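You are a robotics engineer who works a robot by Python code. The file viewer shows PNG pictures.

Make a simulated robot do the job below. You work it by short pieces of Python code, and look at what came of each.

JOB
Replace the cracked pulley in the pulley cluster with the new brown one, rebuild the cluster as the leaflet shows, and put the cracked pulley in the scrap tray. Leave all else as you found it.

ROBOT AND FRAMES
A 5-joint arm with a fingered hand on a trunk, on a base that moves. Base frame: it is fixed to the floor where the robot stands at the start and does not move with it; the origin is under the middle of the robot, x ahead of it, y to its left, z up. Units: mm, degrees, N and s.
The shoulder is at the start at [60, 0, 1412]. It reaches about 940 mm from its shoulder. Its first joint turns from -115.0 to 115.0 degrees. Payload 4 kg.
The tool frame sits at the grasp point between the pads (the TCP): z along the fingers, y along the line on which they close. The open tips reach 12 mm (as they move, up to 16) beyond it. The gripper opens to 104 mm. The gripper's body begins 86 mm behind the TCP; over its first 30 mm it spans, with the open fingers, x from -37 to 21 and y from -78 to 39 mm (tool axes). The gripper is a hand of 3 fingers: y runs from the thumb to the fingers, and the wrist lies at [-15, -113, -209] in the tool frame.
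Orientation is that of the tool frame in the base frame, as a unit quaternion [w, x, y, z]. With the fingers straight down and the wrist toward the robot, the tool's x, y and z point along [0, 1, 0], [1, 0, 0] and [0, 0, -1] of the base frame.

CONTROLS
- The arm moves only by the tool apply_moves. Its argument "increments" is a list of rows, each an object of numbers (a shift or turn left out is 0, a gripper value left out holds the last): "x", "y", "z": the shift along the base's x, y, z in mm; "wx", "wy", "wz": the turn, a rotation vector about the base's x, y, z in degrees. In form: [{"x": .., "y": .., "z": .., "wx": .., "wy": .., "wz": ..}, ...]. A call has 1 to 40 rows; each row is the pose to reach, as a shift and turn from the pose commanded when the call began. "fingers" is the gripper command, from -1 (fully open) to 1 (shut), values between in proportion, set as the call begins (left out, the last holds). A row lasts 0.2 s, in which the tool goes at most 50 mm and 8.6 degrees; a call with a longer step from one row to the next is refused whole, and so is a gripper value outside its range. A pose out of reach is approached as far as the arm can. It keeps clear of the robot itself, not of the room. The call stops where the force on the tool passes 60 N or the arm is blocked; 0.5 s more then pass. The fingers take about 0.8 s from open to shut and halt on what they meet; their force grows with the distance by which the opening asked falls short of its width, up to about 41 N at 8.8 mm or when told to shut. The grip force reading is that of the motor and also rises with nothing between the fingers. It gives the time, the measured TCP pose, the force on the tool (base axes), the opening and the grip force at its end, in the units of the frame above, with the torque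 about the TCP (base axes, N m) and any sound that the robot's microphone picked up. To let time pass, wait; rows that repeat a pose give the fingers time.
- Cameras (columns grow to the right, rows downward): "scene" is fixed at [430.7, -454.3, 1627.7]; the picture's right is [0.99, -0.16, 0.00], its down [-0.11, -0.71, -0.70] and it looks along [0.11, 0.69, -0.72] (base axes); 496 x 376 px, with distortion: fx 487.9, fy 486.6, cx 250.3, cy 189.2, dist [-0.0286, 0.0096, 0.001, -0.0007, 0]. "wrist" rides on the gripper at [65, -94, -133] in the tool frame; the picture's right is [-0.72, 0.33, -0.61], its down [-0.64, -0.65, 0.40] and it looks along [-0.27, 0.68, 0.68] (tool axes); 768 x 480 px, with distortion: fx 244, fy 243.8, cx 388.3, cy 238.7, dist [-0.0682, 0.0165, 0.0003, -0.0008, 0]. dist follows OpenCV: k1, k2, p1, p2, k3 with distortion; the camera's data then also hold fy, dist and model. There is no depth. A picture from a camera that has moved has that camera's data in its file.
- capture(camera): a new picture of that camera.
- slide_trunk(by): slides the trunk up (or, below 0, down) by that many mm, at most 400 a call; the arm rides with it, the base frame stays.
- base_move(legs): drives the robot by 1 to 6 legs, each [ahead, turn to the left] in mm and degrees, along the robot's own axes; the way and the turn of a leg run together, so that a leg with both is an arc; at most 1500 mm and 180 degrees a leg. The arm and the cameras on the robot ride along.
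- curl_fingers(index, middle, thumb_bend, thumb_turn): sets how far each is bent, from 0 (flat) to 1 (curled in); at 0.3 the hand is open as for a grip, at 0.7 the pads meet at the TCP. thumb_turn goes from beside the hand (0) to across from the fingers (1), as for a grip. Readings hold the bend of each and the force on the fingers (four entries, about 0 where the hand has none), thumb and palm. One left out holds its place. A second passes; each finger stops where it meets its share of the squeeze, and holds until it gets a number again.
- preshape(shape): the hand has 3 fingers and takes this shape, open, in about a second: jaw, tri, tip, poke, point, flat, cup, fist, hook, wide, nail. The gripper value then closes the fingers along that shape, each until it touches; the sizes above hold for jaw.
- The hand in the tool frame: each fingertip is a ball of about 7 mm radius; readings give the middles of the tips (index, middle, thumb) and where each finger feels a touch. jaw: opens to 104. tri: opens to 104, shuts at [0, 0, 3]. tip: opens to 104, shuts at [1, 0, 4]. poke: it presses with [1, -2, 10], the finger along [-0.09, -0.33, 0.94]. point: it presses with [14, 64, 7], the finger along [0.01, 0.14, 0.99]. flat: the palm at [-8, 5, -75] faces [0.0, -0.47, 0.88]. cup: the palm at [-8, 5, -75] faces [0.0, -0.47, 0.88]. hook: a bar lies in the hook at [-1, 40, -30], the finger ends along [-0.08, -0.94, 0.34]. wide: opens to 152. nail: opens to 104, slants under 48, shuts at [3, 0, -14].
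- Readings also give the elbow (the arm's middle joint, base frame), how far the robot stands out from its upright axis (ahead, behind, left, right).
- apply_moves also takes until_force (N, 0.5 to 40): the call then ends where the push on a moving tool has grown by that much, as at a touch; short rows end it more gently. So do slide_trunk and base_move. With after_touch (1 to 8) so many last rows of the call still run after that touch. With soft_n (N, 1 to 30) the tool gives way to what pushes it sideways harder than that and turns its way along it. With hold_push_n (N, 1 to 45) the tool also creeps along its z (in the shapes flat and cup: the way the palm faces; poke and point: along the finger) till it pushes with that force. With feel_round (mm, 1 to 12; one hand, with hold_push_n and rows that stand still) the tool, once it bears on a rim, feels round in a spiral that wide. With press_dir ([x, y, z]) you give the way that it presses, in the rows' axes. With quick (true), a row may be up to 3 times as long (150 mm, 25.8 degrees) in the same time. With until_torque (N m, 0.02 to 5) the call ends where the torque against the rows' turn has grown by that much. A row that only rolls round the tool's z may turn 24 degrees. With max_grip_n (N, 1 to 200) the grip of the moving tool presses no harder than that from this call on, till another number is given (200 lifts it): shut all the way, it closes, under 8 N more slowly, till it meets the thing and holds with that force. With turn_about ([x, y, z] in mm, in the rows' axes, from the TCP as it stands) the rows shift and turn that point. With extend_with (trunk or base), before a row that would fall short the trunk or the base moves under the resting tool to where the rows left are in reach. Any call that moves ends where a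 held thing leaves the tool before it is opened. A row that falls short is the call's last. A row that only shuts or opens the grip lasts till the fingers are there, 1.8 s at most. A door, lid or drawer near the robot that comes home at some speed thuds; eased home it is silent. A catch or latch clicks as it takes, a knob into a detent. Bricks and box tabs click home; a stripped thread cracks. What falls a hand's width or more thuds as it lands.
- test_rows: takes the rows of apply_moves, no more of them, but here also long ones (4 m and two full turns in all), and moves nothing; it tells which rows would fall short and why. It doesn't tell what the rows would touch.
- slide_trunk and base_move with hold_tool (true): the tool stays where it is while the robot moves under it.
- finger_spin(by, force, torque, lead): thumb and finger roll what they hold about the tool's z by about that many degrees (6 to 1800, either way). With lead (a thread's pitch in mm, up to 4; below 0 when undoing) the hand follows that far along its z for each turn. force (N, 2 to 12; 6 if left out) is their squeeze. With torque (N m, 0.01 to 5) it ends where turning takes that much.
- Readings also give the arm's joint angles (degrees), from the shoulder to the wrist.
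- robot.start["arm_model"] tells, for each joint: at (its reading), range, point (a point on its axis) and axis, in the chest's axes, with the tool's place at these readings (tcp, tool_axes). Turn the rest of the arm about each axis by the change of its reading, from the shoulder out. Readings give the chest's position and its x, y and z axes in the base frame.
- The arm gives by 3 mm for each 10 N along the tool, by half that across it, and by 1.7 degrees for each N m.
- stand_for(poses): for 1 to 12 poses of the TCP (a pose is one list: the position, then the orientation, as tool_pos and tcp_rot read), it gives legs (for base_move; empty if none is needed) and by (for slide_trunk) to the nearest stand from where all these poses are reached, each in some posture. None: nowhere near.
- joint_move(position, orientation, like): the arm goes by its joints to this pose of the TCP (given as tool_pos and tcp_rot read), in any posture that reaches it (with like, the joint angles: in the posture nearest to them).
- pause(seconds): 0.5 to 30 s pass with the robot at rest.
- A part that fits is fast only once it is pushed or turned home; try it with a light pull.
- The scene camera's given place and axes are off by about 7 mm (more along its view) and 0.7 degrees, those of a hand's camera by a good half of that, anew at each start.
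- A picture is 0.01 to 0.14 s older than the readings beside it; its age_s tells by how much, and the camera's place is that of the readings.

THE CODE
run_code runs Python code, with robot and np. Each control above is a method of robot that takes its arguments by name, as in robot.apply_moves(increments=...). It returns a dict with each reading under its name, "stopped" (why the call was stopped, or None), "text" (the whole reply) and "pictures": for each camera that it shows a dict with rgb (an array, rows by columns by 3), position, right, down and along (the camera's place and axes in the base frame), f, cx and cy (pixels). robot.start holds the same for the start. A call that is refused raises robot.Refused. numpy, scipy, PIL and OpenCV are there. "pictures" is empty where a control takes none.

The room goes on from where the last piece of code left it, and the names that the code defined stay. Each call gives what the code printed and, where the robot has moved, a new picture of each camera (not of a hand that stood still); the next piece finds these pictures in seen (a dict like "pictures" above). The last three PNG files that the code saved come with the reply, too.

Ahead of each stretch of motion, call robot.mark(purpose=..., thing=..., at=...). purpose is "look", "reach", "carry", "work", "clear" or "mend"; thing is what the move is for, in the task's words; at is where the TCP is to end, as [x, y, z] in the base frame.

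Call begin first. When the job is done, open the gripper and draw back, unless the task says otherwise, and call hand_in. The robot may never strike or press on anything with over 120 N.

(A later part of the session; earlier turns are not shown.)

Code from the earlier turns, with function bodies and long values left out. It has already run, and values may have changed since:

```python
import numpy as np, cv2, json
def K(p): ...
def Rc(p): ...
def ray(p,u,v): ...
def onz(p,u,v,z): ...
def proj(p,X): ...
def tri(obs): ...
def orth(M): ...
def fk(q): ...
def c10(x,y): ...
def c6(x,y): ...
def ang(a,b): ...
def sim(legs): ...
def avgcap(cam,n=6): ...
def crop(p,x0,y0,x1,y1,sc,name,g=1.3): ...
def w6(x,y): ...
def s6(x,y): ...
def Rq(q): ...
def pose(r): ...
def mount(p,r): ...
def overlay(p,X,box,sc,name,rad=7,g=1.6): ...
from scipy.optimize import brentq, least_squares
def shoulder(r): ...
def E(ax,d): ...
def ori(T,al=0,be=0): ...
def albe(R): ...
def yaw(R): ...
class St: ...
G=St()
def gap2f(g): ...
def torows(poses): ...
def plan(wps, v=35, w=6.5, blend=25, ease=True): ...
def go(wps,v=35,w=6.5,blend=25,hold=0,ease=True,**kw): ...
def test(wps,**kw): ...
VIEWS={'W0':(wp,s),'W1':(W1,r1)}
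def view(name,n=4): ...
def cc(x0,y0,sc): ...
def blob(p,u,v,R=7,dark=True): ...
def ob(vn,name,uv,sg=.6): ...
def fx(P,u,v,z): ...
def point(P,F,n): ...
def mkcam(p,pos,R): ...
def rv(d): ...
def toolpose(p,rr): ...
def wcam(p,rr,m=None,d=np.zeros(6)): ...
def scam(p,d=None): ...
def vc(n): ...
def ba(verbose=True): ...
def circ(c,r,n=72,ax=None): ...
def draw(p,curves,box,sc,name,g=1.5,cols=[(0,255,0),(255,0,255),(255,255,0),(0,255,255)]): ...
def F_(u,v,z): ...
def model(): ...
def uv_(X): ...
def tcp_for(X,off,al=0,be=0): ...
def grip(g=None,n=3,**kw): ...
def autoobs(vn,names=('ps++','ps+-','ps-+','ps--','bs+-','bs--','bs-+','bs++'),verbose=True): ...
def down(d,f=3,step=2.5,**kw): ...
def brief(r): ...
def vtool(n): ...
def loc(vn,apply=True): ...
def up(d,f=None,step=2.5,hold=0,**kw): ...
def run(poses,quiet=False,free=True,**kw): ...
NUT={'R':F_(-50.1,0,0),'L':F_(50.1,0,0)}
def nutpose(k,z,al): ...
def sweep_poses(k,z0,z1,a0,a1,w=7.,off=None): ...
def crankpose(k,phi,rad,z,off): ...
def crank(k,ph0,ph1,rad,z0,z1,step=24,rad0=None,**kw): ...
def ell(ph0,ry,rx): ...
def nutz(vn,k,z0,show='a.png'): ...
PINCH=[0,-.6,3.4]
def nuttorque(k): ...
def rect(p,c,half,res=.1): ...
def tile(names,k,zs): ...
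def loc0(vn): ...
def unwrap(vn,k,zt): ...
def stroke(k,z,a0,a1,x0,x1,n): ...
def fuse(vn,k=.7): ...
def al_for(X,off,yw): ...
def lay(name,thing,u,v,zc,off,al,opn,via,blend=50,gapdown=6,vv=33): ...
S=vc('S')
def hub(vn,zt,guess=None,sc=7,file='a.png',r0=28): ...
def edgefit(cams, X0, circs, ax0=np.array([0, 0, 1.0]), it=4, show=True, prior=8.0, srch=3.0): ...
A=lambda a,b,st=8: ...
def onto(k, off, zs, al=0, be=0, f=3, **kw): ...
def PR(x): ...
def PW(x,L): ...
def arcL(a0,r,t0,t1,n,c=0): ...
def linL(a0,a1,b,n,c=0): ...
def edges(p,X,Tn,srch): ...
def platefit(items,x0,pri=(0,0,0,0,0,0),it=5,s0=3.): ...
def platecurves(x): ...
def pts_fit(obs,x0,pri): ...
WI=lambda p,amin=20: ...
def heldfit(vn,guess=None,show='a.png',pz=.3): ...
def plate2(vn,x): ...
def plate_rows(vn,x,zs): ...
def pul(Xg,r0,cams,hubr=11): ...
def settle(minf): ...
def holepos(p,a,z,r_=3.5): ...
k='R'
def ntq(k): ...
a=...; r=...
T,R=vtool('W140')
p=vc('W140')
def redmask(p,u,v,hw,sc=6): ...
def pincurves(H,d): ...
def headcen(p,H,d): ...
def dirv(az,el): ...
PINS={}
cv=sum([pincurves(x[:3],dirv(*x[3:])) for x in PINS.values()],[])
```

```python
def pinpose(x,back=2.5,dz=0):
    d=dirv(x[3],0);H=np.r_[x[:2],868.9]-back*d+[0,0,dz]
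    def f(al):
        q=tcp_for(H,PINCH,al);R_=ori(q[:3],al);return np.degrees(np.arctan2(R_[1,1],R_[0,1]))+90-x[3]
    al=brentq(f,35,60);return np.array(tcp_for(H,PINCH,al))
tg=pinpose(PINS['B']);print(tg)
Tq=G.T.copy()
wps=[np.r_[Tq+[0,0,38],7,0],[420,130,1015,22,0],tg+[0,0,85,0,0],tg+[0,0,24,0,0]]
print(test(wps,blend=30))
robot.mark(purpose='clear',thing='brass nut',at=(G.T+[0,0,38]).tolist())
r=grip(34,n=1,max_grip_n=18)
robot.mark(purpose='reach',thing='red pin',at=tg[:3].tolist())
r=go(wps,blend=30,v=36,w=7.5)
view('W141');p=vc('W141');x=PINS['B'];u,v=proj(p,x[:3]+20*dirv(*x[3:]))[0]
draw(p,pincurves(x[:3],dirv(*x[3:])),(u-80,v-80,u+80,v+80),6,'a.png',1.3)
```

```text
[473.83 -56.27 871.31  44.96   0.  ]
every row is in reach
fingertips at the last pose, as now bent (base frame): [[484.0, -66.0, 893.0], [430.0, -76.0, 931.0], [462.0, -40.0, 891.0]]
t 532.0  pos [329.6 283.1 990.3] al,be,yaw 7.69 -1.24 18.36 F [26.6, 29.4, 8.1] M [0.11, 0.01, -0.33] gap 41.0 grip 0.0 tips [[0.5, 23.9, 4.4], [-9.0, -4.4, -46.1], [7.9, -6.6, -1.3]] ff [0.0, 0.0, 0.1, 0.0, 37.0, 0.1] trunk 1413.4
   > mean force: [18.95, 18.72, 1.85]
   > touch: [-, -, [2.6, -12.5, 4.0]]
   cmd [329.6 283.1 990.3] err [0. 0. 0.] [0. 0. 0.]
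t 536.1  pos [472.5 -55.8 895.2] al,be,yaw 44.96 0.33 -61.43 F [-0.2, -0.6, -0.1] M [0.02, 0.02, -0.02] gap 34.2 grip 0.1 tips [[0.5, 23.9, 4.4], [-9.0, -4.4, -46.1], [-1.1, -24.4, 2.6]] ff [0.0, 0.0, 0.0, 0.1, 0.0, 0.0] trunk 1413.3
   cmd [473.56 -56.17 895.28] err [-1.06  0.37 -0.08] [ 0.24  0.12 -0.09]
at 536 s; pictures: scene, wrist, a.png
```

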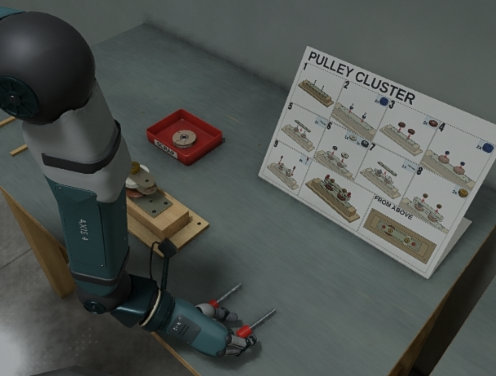

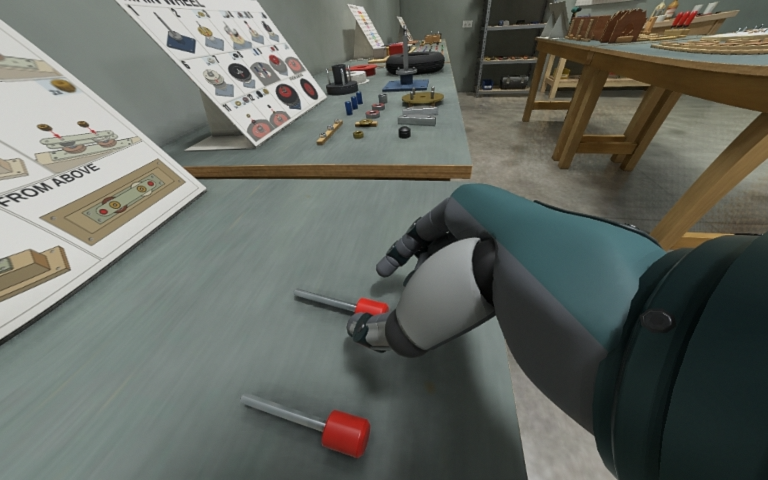

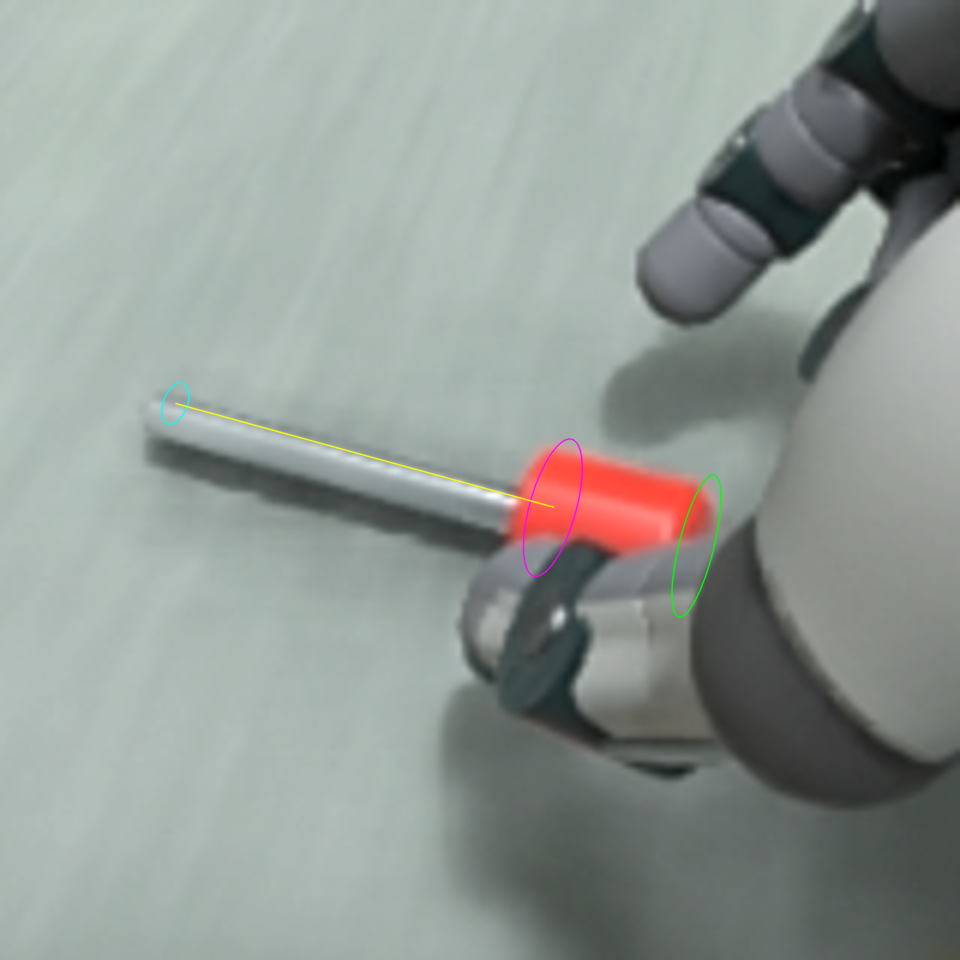

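```python
print(G.log[-2][2]['text'][:900])
S['rgb']=avgcap('scene',8)['rgb'];crop(S,110,140,220,250,8,'b.png',1.5)
cw=cc(int(u-80),int(v-80),6);T,R=vtool('W141')
tip=onz(p,*cw(150,420),868.6);neck=onz(p,*cw(540,515),868.6);print(tip,neck,np.linalg.norm(tip-neck),np.degrees(np.arctan2(*(tip-neck)[1::-1])))
xa=PINS['A'];print(onz(p,245,400,868.6),xa[:3]+70*dirv(*xa[3:]),x[:3]+70*dirv(*x[3:]),T,G.T)
draw(p,pincurves(xa[:3],dirv(*xa[3:])),(220,370,390,475),6,'a.png',1.3)
```

```text
t: 532.0
tool_pos: [329.6, 283.1, 990.3]
tcp_rot: [-0.048, 0.583, 0.809, 0.048]
force: [26.6, 29.4, 8.1]
mean force: [18.95, 18.72, 1.85]
wrist_torque: [0.11, 0.01, -0.33]
finger_gap: 41.0
grasp_force: 0.0
shape: tip
bend: [0.56, 0.93, 0.67, 0.96]
finger forces: [0.0, 0.0, 0.1, 0.0, 37.0, 0.1]
fingertips: [[0.5, 23.9, 4.4], [-9.0, -4.4, -46.1], [7.9, -6.6, -1.3]]
touch: [-, -, [2.6, -12.5, 4.0]]
joint angles: [37.0, 60.2, 0.0, 130.0, 0.0, -49.4, 12.4]
elbow: [251.9, 216.4, 1546.3]
joints allow a turn about the tool's z of: [0.0, 0.0]
trunk travel left (down, up): [-926.0, 64.0]
robot x, y, heading: [-48.4, 8.9, 65.3]
stands out: [443.0, 286.0, 326.0, 326.0]
chest position: [-46.1, 16.0, 1413.4]
chest axes: [[0.4177, 0.9086, -0.0036], [-0.9086, 0.4177, 0.0013], [0.0026, 0.0027, 1.0]]
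[538.58 -15.66 868.6 ] [486.83 -46.52 868.6 ] 60.245824275146724 30.807076718163923
[485.1  46.2 868.6] [487.53  43.64 867.23] [539.24 -19.78 867.97] [472.56 -56.06 895.25] [473.56 -56.17 895.28]
at 536 s; pictures: b.png, a.png
```

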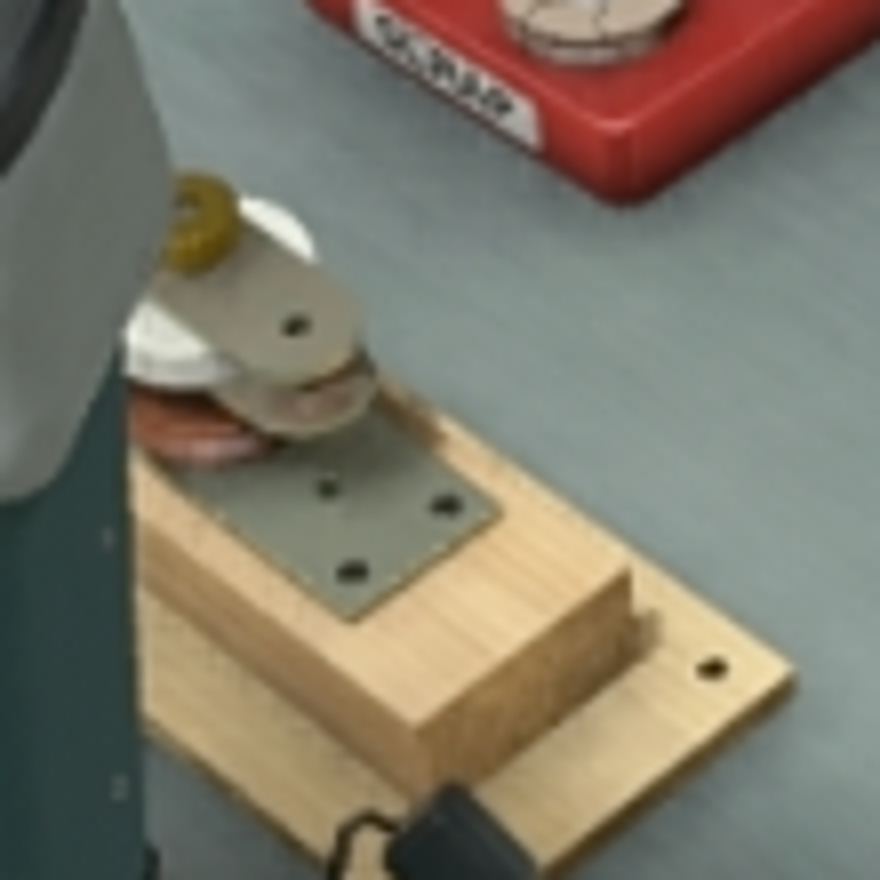

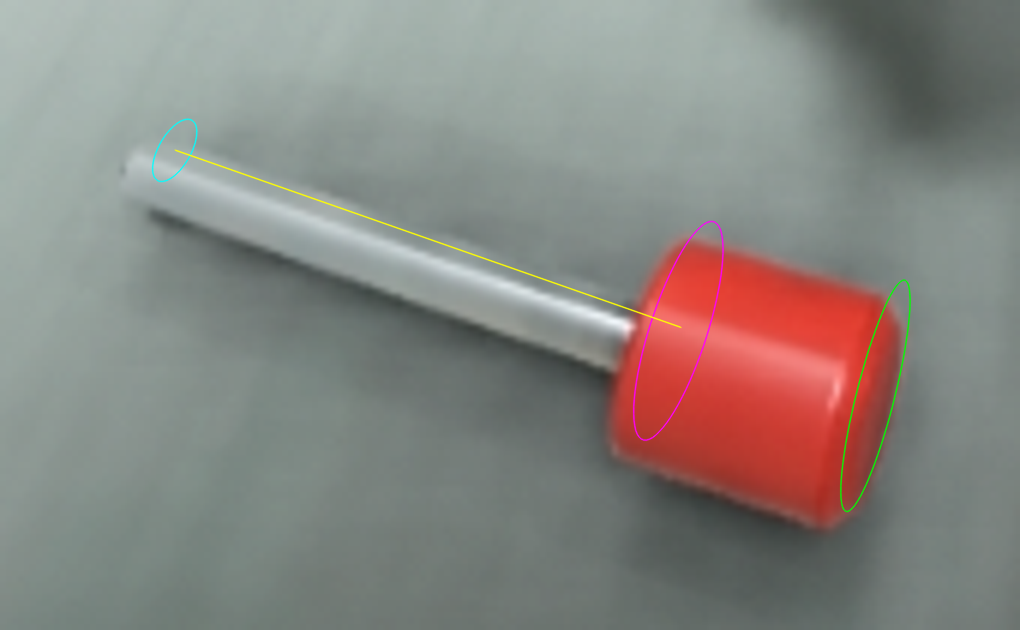

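```python
for z in(868.6,867.6,866.6):
    tip=onz(p,*cw(150,420),z);neck=onz(p,*cw(540,515),z);print(z,tip,neck,np.degrees(np.arctan2(*(tip-neck)[1::-1])))
tip=onz(p,*cw(150,420),867.6);neck=onz(p,*cw(540,515),867.6)
az=(np.degrees(np.arctan2(*(tip-neck)[1::-1]))+28.7)/2;H=neck-11*dirv(az,0)+(G.T-T)*.7
xB=np.r_[H,az,0];print(xB)
tg=pinpose(xB,back=3.,dz=-1.2);print(tg)
robot.mark(purpose='reach',thing='red pin',at=tg[:3].tolist())
r=go([tg+[0,0,12,0,0],tg+[0,0,4,0,0]],v=12,blend=6)
r=down(7,2.,1.5)
view('W142');p=vc('W142');T,R=vtool('W142');Hh=T+R@PINCH+3*dirv(az,0);u,v=proj(p,Hh+20*dirv(az,0))[0]
draw(p,pincurves(Hh,dirv(az,0)),(u-80,v-80,u+80,v+80),6,'a.png',1.3)
```

```text
868.6 [538.58 -15.66 868.6 ] [486.83 -46.52 868.6 ] 30.807076718163923
867.6 [539.49 -15.74 867.6 ] [487.44 -46.78 867.6 ] 30.8070767181639
866.6 [540.41 -15.82 866.6 ] [488.04 -47.04 866.6 ] 30.80707671816388
[478.59 -52.31 867.63  29.75   0.  ]
[474.26 -55.48 870.18  43.12   0.  ]
t 537.2  pos [475.7 -54.7 873.9] al,be,yaw 43.47 0.01 -60.31 F [-0.1, 0.1, -0.5] M [0.04, 0.0, -0.01] gap 34.2 grip 0.0 tips [[0.5, 23.9, 4.4], [-9.0, -4.4, -46.1], [-1.1, -24.4, 2.6]] ff [0.0, 0.0, 0.1, 0.1, 0.0, 0.0] trunk 1413.3
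   cmd [474.55 -55.32 874.13] err [ 1.15  0.62 -0.23] [ 0.15 -0.24 -0.05]
t 538.5 STOP pos [474.4 -54.2 872.4] al,be,yaw 43.50 0.12 -60.27 F [0.0, 0.3, 0.7] M [0.02, 0.01, -0.03] gap 33.7 grip 0.1 tips [[0.5, 23.9, 4.4], [-9.0, -4.4, -46.1], [0.5, -25.1, 3.3]] ff [0.0, 0.1, 0.1, 0.0, 0.9, 0.0] trunk 1413.2
   > touch: [-, -, [-4.4, -27.5, 12.5]]
   > stopped in row 4: the force on the tool changed by as much as was asked; the commanded pose now lies on the row's line, as far along as the tool got
   cmd [474.55 -55.32 872.4 ] err [-0.15  1.12  0.  ] [ 0.25 -0.21 -0.01]
at 539 s; pictures: scene, wrist, a.png
```

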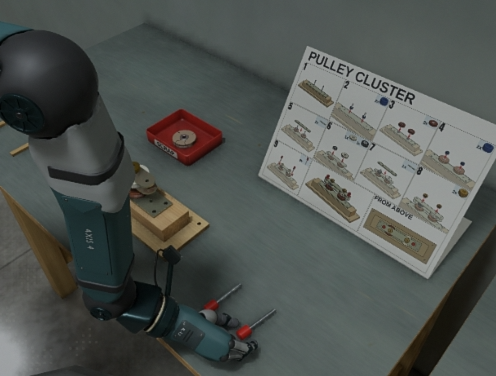

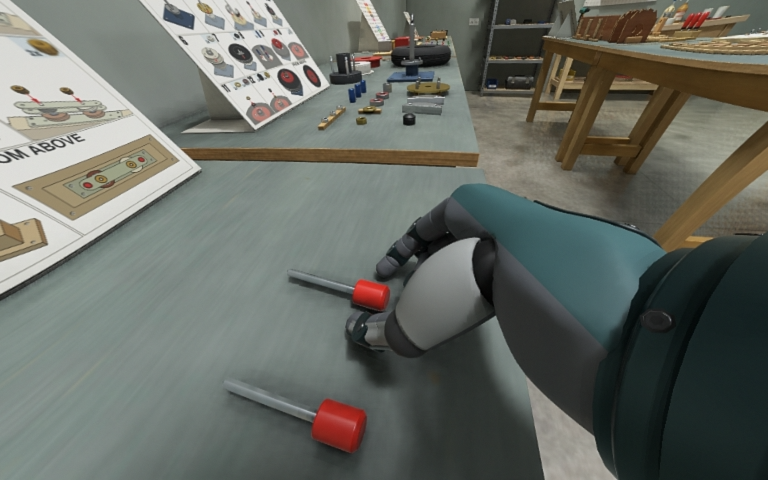

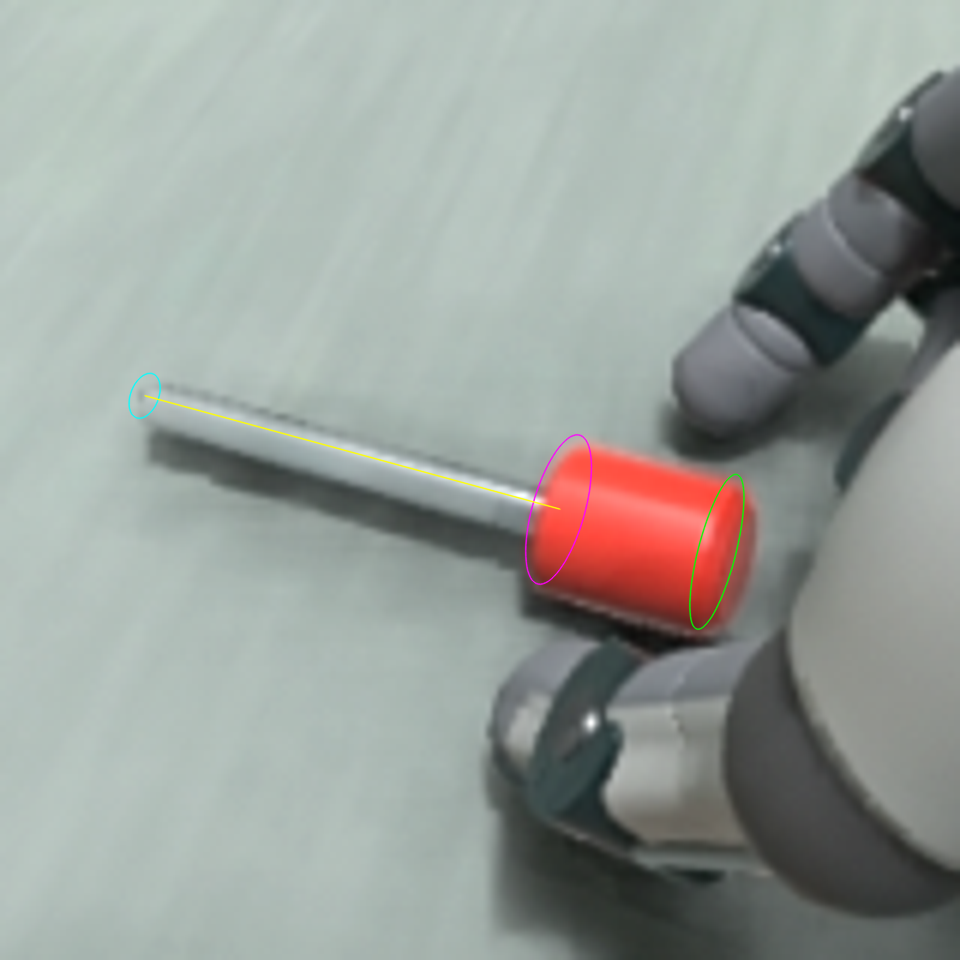

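```python
r=grip(None,n=2,max_grip_n=18);settle(12)
view('W143');p=vc('W143');T,R=vtool('W143');Hh=T+R@PINCH+3*dirv(az,0);u,v=proj(p,Hh+20*dirv(az,0))[0]
draw(p,pincurves(Hh,dirv(az,0)),(u-80,v-80,u+80,v+80),6,'a.png',1.3)
```

```text
t 540.5  pos [474.1 -54.3 872.7] al,be,yaw 43.50 0.12 -60.27 F [0.9, 0.4, 0.6] M [0.0, 0.02, 0.01] gap 11.8 grip 7.6 tips [[-0.4, 12.5, 4.4], [-9.4, -2.5, -55.4], [-0.9, -14.2, 2.6]] ff [7.7, 0.1, 0.1, 0.0, 7.8, 0.0] trunk 1413.3
   > mean force: [-0.17, 0.15, 0.67]
   > touch: [[0.2, 8.6, 3.9], -, [0.0, -9.5, 2.8]]
   cmd [474.55 -55.32 872.4 ] err [-0.45  1.02  0.3 ] [ 0.25 -0.21 -0.01]
t 541.0  pos [474.1 -54.3 872.6] al,be,yaw 43.50 0.12 -60.27 F [-0.7, -0.2, -0.9] M [-0.01, 0.0, 0.0] gap 11.8 grip 8.1 tips [[-0.4, 12.5, 4.4], [-8.4, -2.5, -57.4], [-0.9, -14.2, 2.6]] ff [7.6, 0.0, 0.0, 0.0, 7.6, 0.1] trunk 1413.3
   > mean force: [-0.1, 0.07, 0.04]
   > touch: [[-0.9, 7.6, 3.5], -, [-0.2, -9.7, 2.6]]
t 541.5  pos [474.1 -54.3 872.6] al,be,yaw 43.50 0.12 -60.27 F [0.9, 0.6, 0.1] M [0.01, 0.04, 0.01] gap 11.8 grip 7.7 tips [[-0.4, 12.5, 4.4], [-8.4, -2.5, -57.4], [-0.9, -14.2, 2.6]] ff [7.6, 0.0, 0.0, 0.1, 7.5, 0.1] trunk 1413.3
   > mean force: [0.03, -0.07, 0.22]
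   > touch: [[0.4, 8.1, 4.0], -, [-0.2, -9.4, 3.3]]
t 542.0  pos [474.1 -54.3 872.6] al,be,yaw 43.50 0.12 -60.27 F [0.1, -0.2, -0.4] M [-0.01, 0.01, -0.04] gap 11.8 grip 8.2 tips [[-0.4, 12.5, 4.4], [-8.4, -2.5, -57.4], [-0.9, -14.2, 2.6]] ff [7.6, 0.0, 0.1, 0.1, 7.5, 0.1] trunk 1413.3
   > mean force: [-0.12, -0.43, 0.29]
   > touch: [[-0.1, 8.3, 4.4], -, [0.2, -9.2, 3.2]]
at 542 s; pictures: scene, wrist, a.png
```

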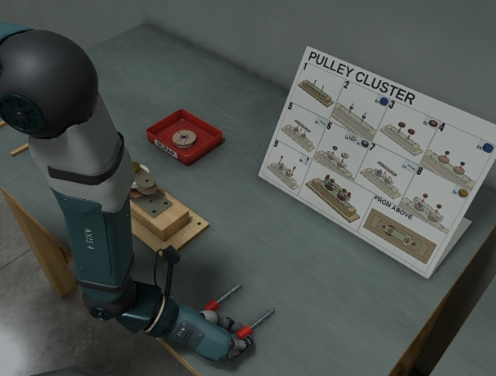

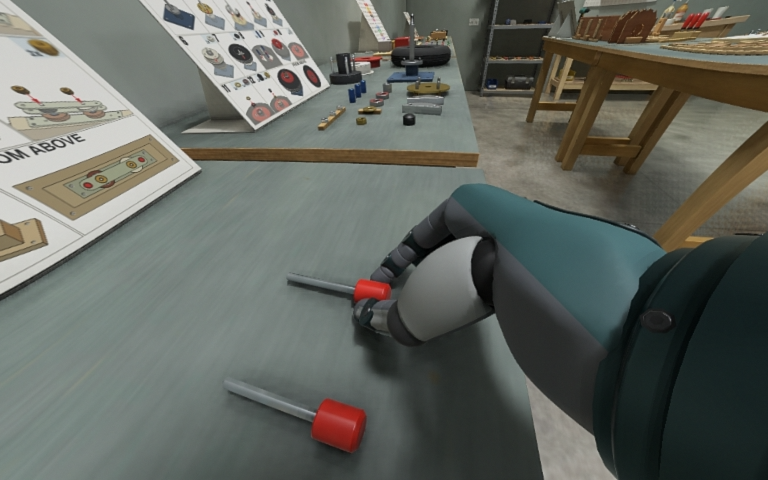

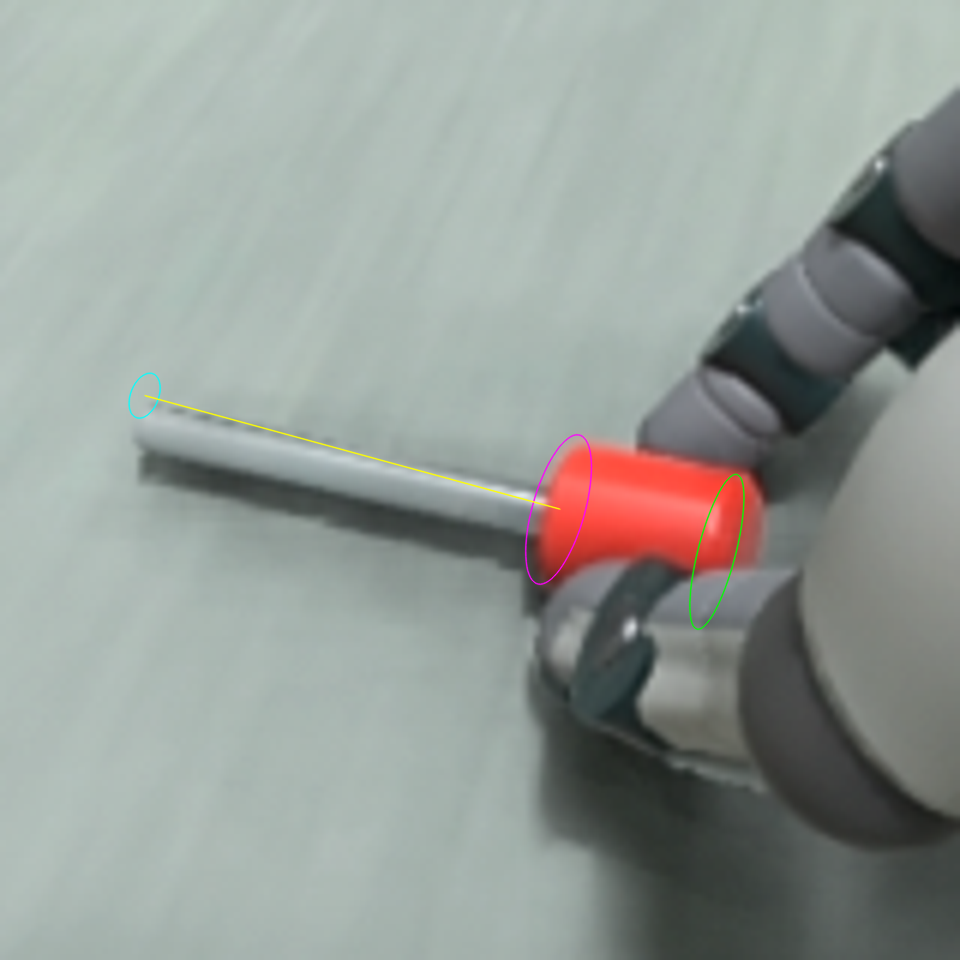

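```python
dT=R.T@dirv(az+2.8,0);HT=np.array(PINCH)+2.*dT;TIP=HT+71*dT;print(dT,TIP)
def upright(X,tipT,dT):
    def f(ab):
        q=tcp_for(X,tipT,*ab);return (ori(q[:3],*ab)@dT)[:2]
    ab=least_squares(f,[-45,0]).x;return np.array(tcp_for(X,tipT,*ab))
HOLE={'R':F_(-88.3,0,0),'L':F_(88.3,0,0)}
tg=upright(HOLE['R']+[0,0,978],TIP,dT);print(tg)
Tq=G.T.copy()
wps=[np.r_[Tq+[0,0,55],42,0],[445,50,1030,5,0],tg+[12,-22,22,4,0],tg]
ps=plan(wps,v=30,w=7,blend=40);print(len(ps),robot.test_rows(increments=torows(ps))['text'])
print([np.round(np.r_[uv_(T_+R_@TIP),(T_+R_@TIP)[2]]).tolist() for T_,R_ in ps[::2]])
```

```text
[ 0.73 -0.05  0.69] [52.99 -4.27 53.48]
[ 334.17  242.29 1053.36  -46.62   -2.88]
27 every row is in reach
fingertips at the last pose, as now bent (base frame): [[340.0, 254.0, 1051.0], [297.0, 249.0, 1098.0], [331.0, 229.0, 1050.0]]
[[-413.0, -0.0, 879.0], [-402.0, 3.0, 921.0], [-364.0, 11.0, 941.0], [-329.0, 14.0, 954.0], [-298.0, 13.0, 966.0], [-270.0, 8.0, 975.0], [-243.0, 1.0, 980.0], [-218.0, -7.0, 982.0], [-195.0, -14.0, 983.0], [-174.0, -18.0, 985.0], [-153.0, -19.0, 988.0], [-132.0, -15.0, 993.0], [-106.0, -6.0, 994.0], [-88.0, -0.0, 978.0]]
at 542 s; pictures: scene, wrist
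```

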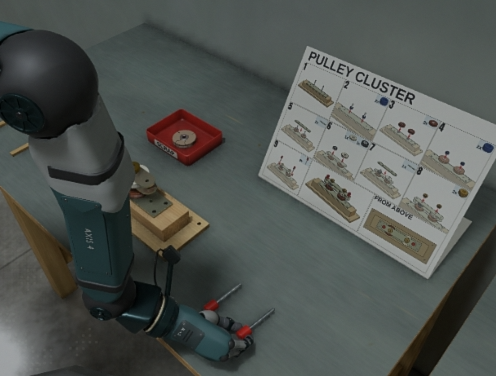

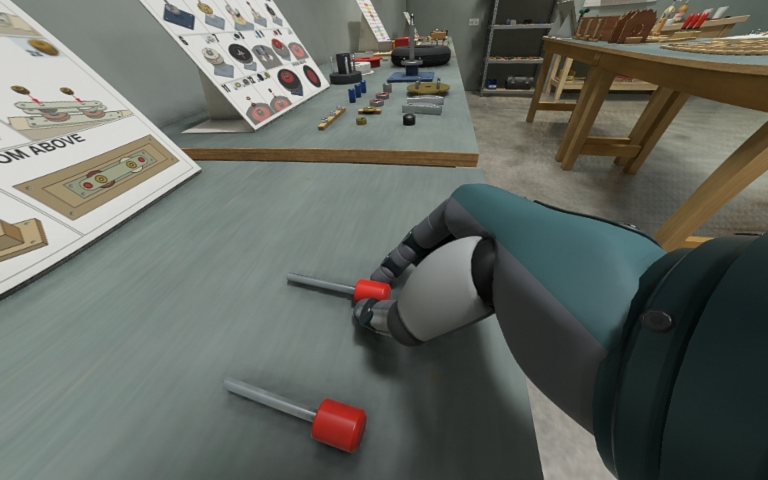

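```python
qs=upright(HOLE['R']+[0,0,911],TIP,dT);Rs_=ori(qs[:3],*qs[3:])
for nm,pt in(('cam',[65,-94,-133]),('thumb',[0,-15,3]),('index',[0,13,4]),('thumbbase',[20,-50,-60]),('wrist',[-15,-113,-209])):
    X=qs[:3]+Rs_@np.array(pt,float);print(nm,np.round(uv_(X)),round(X[2]))
print(test([tg,qs])[:200])
robot.mark(purpose='carry',thing='red pin',at=qs[:3].tolist())
r=run(ps)
view('W144');fuse('W144');print(G.T,albe(G.R))
p=vc('W144');T,R=vtool('W144');Hh=T+R@HT;d=R@dT;u,v=proj(p,Hh+40*d)[0]
draw(p,pincurves(Hh,d)+[circ(HOLE['R']+[0,0,969.6],3.5)],(u-90,v-70,u+90,v+70),6,'a.png',1.4)
S['rgb']=avgcap('scene',10)['rgb'];us,vs=proj(S,Hh+40*d)[0]
draw(S,pincurves(Hh,d)+[circ(HOLE['R']+[0,0,969.6],3.5)],(us-30,vs-35,us+30,vs+35),14,'b.png',1.6)
```

```text
cam [ -21. -159.] 1026
thumb [-96. -12.] 984
index [-81.  12.] 984
thumbbase [-67. -75.] 1010
wrist [ -35. -180.] 1135
every row is in reach
fingertips at the last pose, as now bent (base frame): [[340.0, 254.0, 984.0], [297.0, 249.0, 1031.0], [331.0, 229.0, 983.0]]
t 547.8  pos [ 333.6  243.3 1054.1] al,be,yaw -46.55 -3.16 71.92 F [1.5, -0.3, -0.7] M [0.02, 0.0, 0.0] gap 13.8 grip 8.4 tips [[1.3, 11.8, 4.7], [-8.3, -2.6, -59.2], [0.9, -14.4, 3.3]] ff [8.2, 0.0, 0.0, 0.1, 8.1, 0.0] trunk 1413.3
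   > touch: [[1.7, 8.4, 3.6], -, [1.1, -9.0, 2.9]]
   cmd [ 334.05  242.49 1053.51] err [-0.45  0.81  0.59] [ 0.23 -0.02  0.03]
loc W144 3 [ 333.6   241.95 1053.35] vs cmd [ 0.03 -0.53 -0.06] [-0.03  0.   -0.01]
[ 333.73  242.11 1053.4 ] (np.float64(-46.62108785594461), np.float64(-3.0485798077222364))
at 548 s; pictures: scene, wrist, a.png, b.png
```

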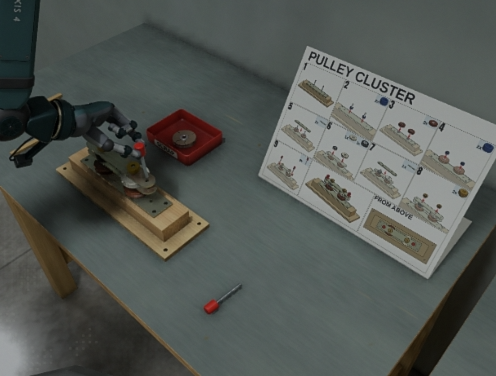

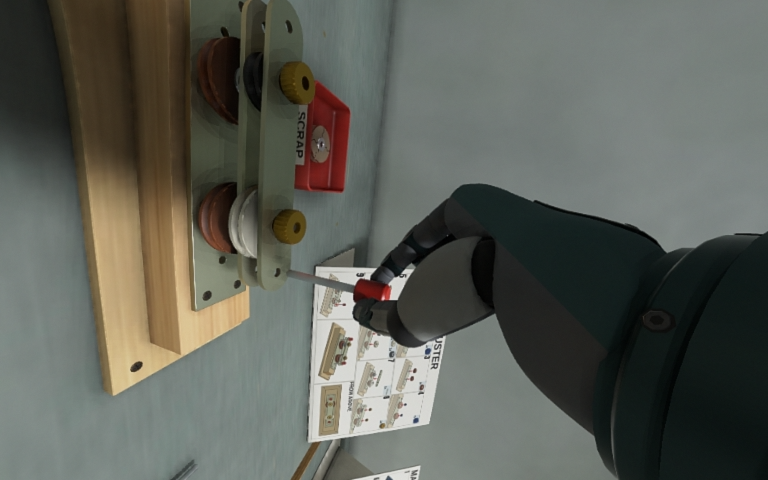

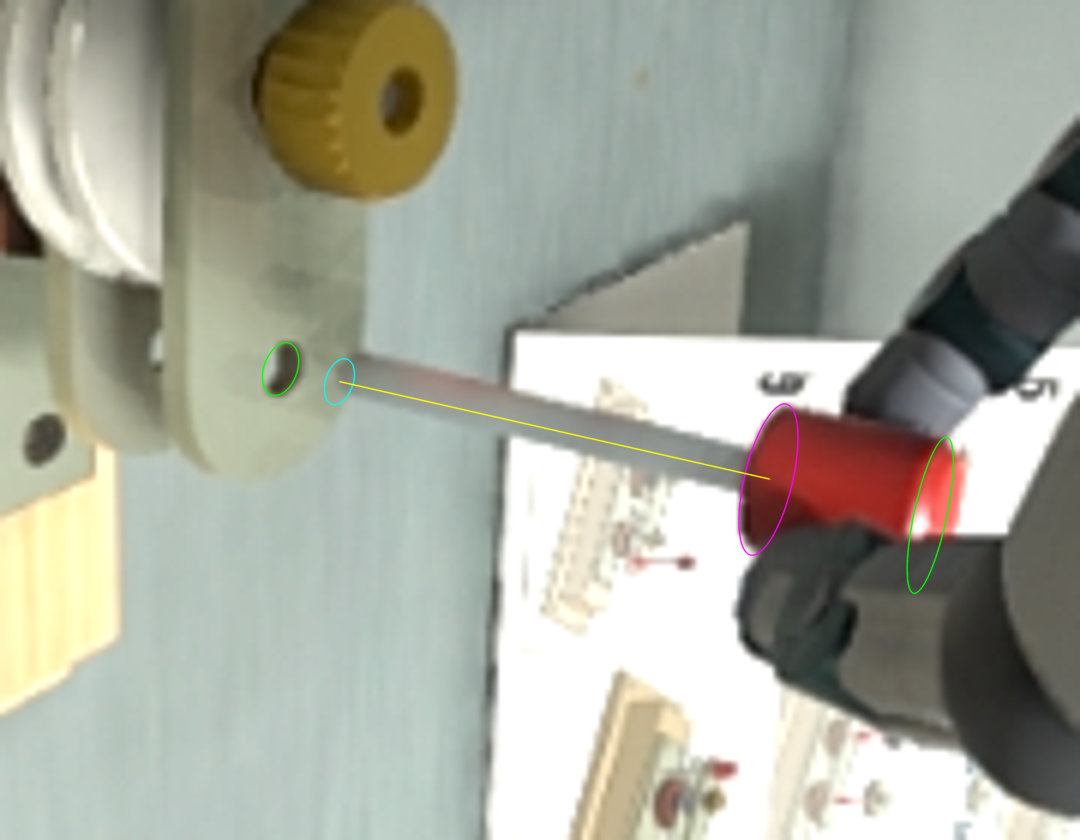

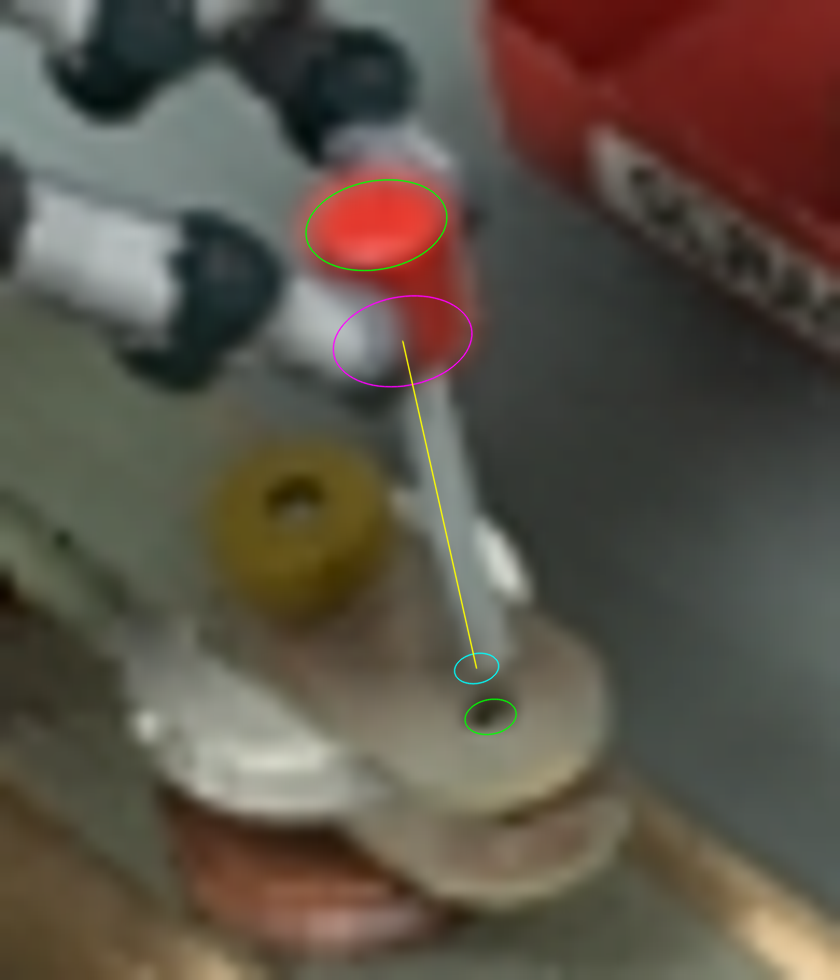

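```python
def shaftfit(cams,H0,d0,spans,it=5,r_=3.):
    # axis: point at the head's height and slope; edges of the shaft in each camera
    x=np.r_[H0[:2],d0[0]/-d0[2],d0[1]/-d0[2]];z0=H0[2]
    def sil(x,p,s,sg):
        d=np.array([x[2],x[3],-1.]);d/=np.linalg.norm(d);C=np.r_[x[:2],z0]+np.outer(s,d);n=np.cross(d,C-p['position']);n/=np.linalg.norm(n,axis=1)[:,None];return C+sg*r_*n,np.tile(d,(len(s),1))
    for k_ in range(it):
        M=[]
        for ci,(p,sp_) in enumerate(zip(cams,spans)):
            s=np.array(sp_,float)
            # middle of the two edges, so that blur and bloom cancel
            mids=[]
            o1,e1,n1=edges(p,*sil(x,p,s,1),2.2 if p is not S else 1.3);o2,e2,n2=edges(p,*sil(x,p,s,-1),2.2 if p is not S else 1.3)
            ok=o1&o2;M.append((p,s[ok],((e1+e2)/2)[ok],n1[ok]))
        f=lambda y:np.concatenate([((proj(p,sil(y,p,s,0)[0])-e)*n).sum(1) for p,s,e,n in M if len(s)])
        sol=least_squares(f,x,loss='soft_l1',f_scale=.2);x=sol.x
    d=np.array([x[2],x[3],-1.]);d/=np.linalg.norm(d)
    print('n',[len(m[1]) for m in M],'res %.2f'%np.median(abs(sol.fun)),'tilt %.2f'%np.degrees(np.arccos(-d[2])));return np.r_[x[:2],z0],d
cw=cc(int(u-90),int(v-70),6);cs=cc(int(us-30),int(vs-35),14)
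Xt,e=tri([(p,*cw(350,377)),(S,*cs(487,655))]);print('tip by eye',Xt,e,uv_(Xt))
H1,d1=shaftfit([p,S],Hh+np.r_[(Xt-(Hh+71*d))[:2],0],d,[np.arange(14,66,2),np.arange(24,66,2)])
tip1=H1+d1*(Xt[2]-H1[2])/d1[2];print('head',uv_(H1),'tip',uv_(tip1),tip1[2],'L',np.linalg.norm(tip1-H1))
draw(p,pincurves(H1,d1)+[circ(HOLE['R']+[0,0,969.6],3.5)],(u-90,v-70,u+90,v+70),6,'a.png',1.4)
draw(S,pincurves(H1,d1)+[circ(HOLE['R']+[0,0,969.6],3.5)],(us-30,vs-35,us+30,vs+35),14,'b.png',1.6)
print(holepos(p,-88.3,969.6),holepos(p,88.3,969.6));nutz('W144','R',986,show=None);nutz('W144','L',986,show=None)
b=blob(S,*proj(S,HOLE['R']+[0,0,969.6])[0],3);print('scene hole',uv_(onz(S,*b,969.6)))
```

```text
tip by eye [337.45 242.48 979.44] [0.3, 0.3] [-87.86   1.73]
n [24, 21] res 0.06 tilt 2.44
head [-88.47  -0.15] tip [-87.8    2.73] 979.4435357125759 L 69.60503459618982
[-88.75   1.06] [87.95  0.75]
loc W144 3 [ 333.68  242.03 1053.31] vs cmd [-0.05 -0.08 -0.09] [ 0.07 -0.03 -0.  ]
nut top 985.36 res px [ 0.05 -0.31]
loc W144 3 [ 333.68  242.03 1053.31] vs cmd [-0.05 -0.08 -0.09] [ 0.07 -0.03 -0.  ]
nut top 985.52 res px [-0.02 -0.69]
scene hole [-85.45   1.72]
at 548 s; pictures: a.png, b.png
```

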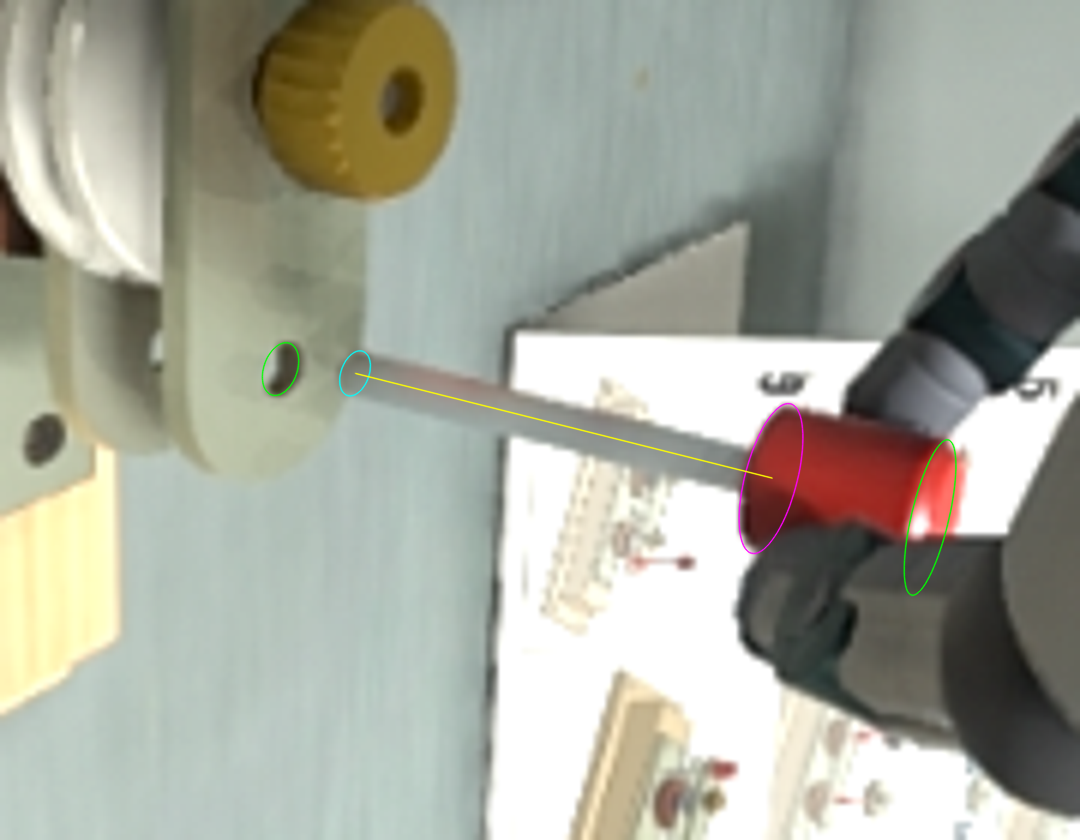

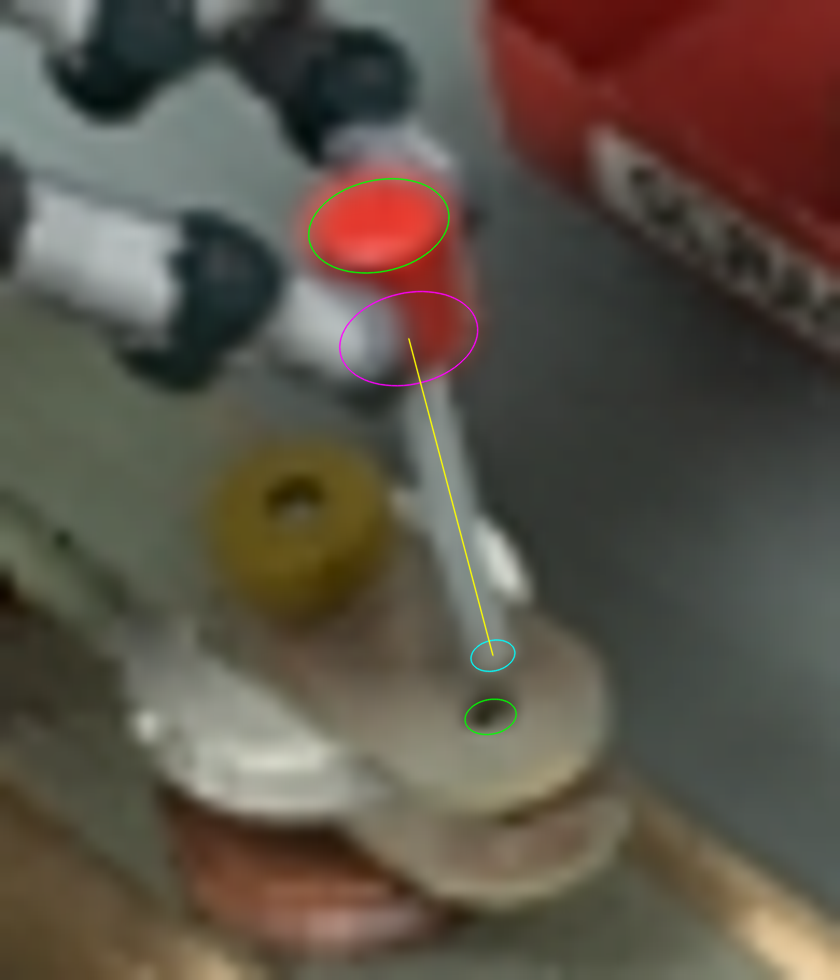

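```python
T,R=vtool('W144');tipw=tip1*.7+Xt*.3;d1=(tipw-H1)/np.linalg.norm(tipw-H1);dT=R.T@d1;TIP=R.T@(tipw-T);print(dT,TIP)
def pinrows(uvs,zs):
    out=[]
    for (u_,v_),z in zip(uvs,zs):
        q=upright(F_(u_,v_,z),TIP,dT);out.append((q[:3],ori(q[:3],*q[3:])))
    print(q);return out
zs=[977.5,975,973,971.5,970.2,969,967.5,965.5,962,958,955,953,951.7,950.4,949,947,944,940]
ps=pinrows([(-88.4,.6)]*len(zs),zs)
robot.mark(purpose='carry',thing='red pin',at=upright(F_(-88.3,0,911),TIP,dT)[:3].tolist())
r=run(ps,free=False,until_force=2.5)
view('W145');fuse('W145');p=vc('W145');T,R=vtool('W145');tp=T+R@TIP;print('tip',uv_(tp),tp[2])
Hh=tp-70*(R@dT);u,v=proj(p,Hh+40*R@dT)[0]
draw(p,pincurves(Hh,R@dT)+[circ(HOLE['R']+[0,0,969.6],3.5)],(u-90,v-70,u+90,v+70),6,'a.png',1.4)
```

```text
[ 0.72 -0.02  0.7 ] [51.1  -1.81 53.49]
[ 334.32  242.65 1013.94  -45.9    -1.05]
t 551.9 STOP pos [ 333.9  244.  1019.7] al,be,yaw -46.05 -1.19 72.50 F [-0.3, -0.2, -2.1] M [-0.01, 0.02, -0.01] gap 12.1 grip 11.8 tips [[1.3, 11.8, 4.7], [-8.3, -2.6, -59.2], [0.9, -14.4, 3.3]] ff [10.4, 0.0, 0.0, 0.1, 10.8, 0.1] trunk 1413.2
   > touch: [[1.5, 7.8, 4.4], -, [1.6, -8.6, 3.4]]
   > stopped in row 18: the force on the tool changed by as much as was asked; the commanded pose now lies on the row's line, as far along as the tool got
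   cmd [ 334.32  242.65 1019.7 ] err [-0.42  1.35  0.  ] [ 0.09 -0.18  0.08]
loc W145 3 [ 334.65  242.1  1019.73] vs cmd [ 0.16 -0.98 -0.1 ] [-0.03 -0.01  0.01]
tip [-89.17   0.6 ] 945.79418632278
at 552 s; pictures: scene, wrist, a.png
```

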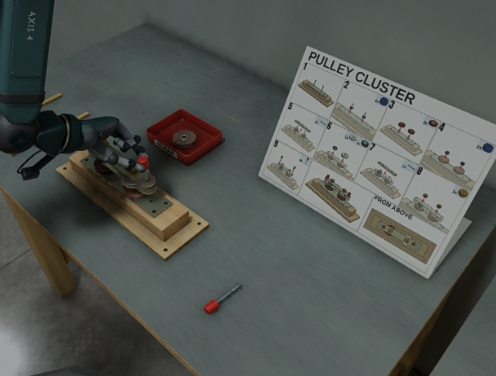

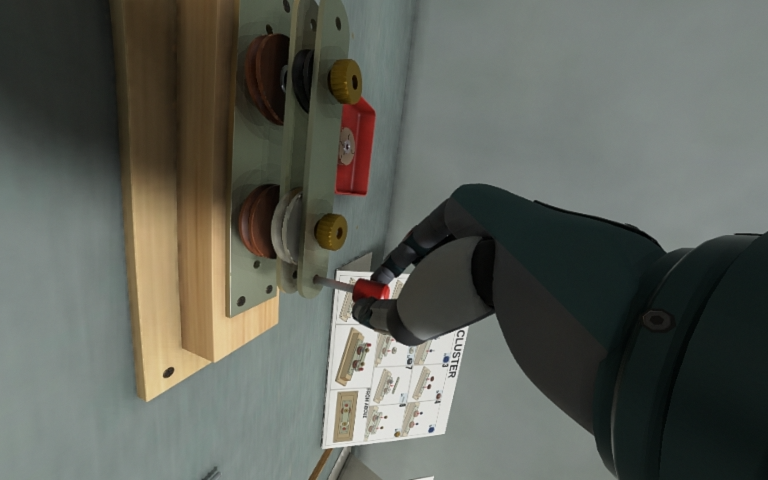

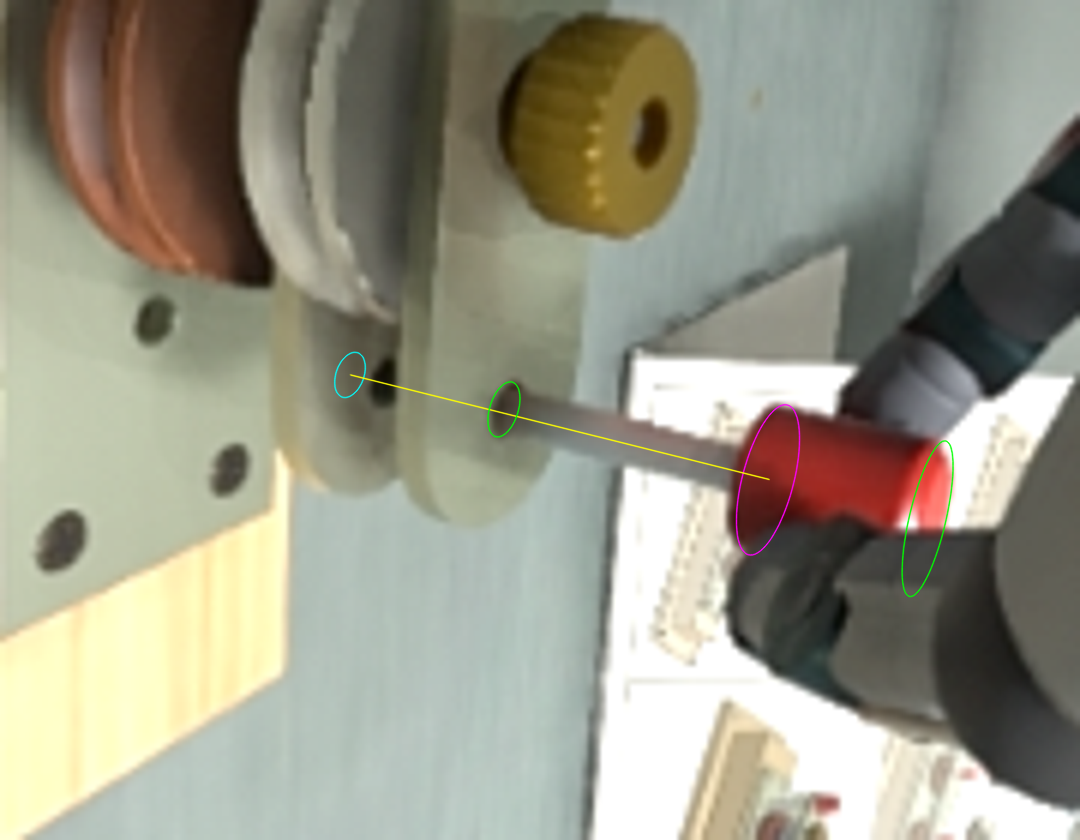

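```python
zs=[943,939,934,929,924,920,917,915,913.5,912,910.5,909]
ps=pinrows([(-88.4,.5-.4*i/11) for i in range(len(zs))],zs)
robot.mark(purpose='work',thing='red pin',at=ps[-2][0].tolist())
r=run(ps,free=False,until_force=7)
view('W146');fuse('W146');p=vc('W146');T,R=vtool('W146');tp=T+R@TIP;print('tip',uv_(tp),tp[2])
def pinview(vn,k_,file='a.png',zc=981.3):
    p=vc(vn);X=HOLE[k_]+[0,0,zc];u,v=proj(p,X-[0,0,30])[0]
    draw(p,pincurves(X,np.array([0,0,-1.]))[:3]+[circ(HOLE[k_]+[0,0,913.8],3.3)],(u-90,v-70,u+90,v+70),6,file,1.5)
pinview('W146','R')
```

```text
[333.93 242.34 982.94 -45.9   -1.05]
t 553.3 STOP pos [ 334.   242.8 1012.8] al,be,yaw -46.26 -1.49 72.49 F [0.1, -0.2, 1.9] M [0.03, 0.0, -0.01] gap 12.4 grip 18.0 tips [[1.8, 12.5, 4.1], [-8.3, -2.6, -59.2], [2.0, -13.2, 3.2]] ff [17.1, 0.0, 0.0, 0.0, 16.9, 0.0] trunk 1413.2
   > touch: [[1.5, 7.6, 3.3], -, [1.1, -8.8, 3.8]]
   > stopped in row 4: the force on the tool changed by as much as was asked; the commanded pose now lies on the row's line, as far along as the tool got
   cmd [ 334.21  242.57 1012.8 ] err [-0.21  0.23  0.  ] [ 0.3  -0.47  0.06]
loc W146 3 [ 334.92  241.86 1012.15] vs cmd [ 0.41 -0.11  0.18] [-0.01 -0.02  0.01]
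tip [-89.63   1.1 ] 938.2290170748836
at 553 s; pictures: scene, wrist, a.png
```

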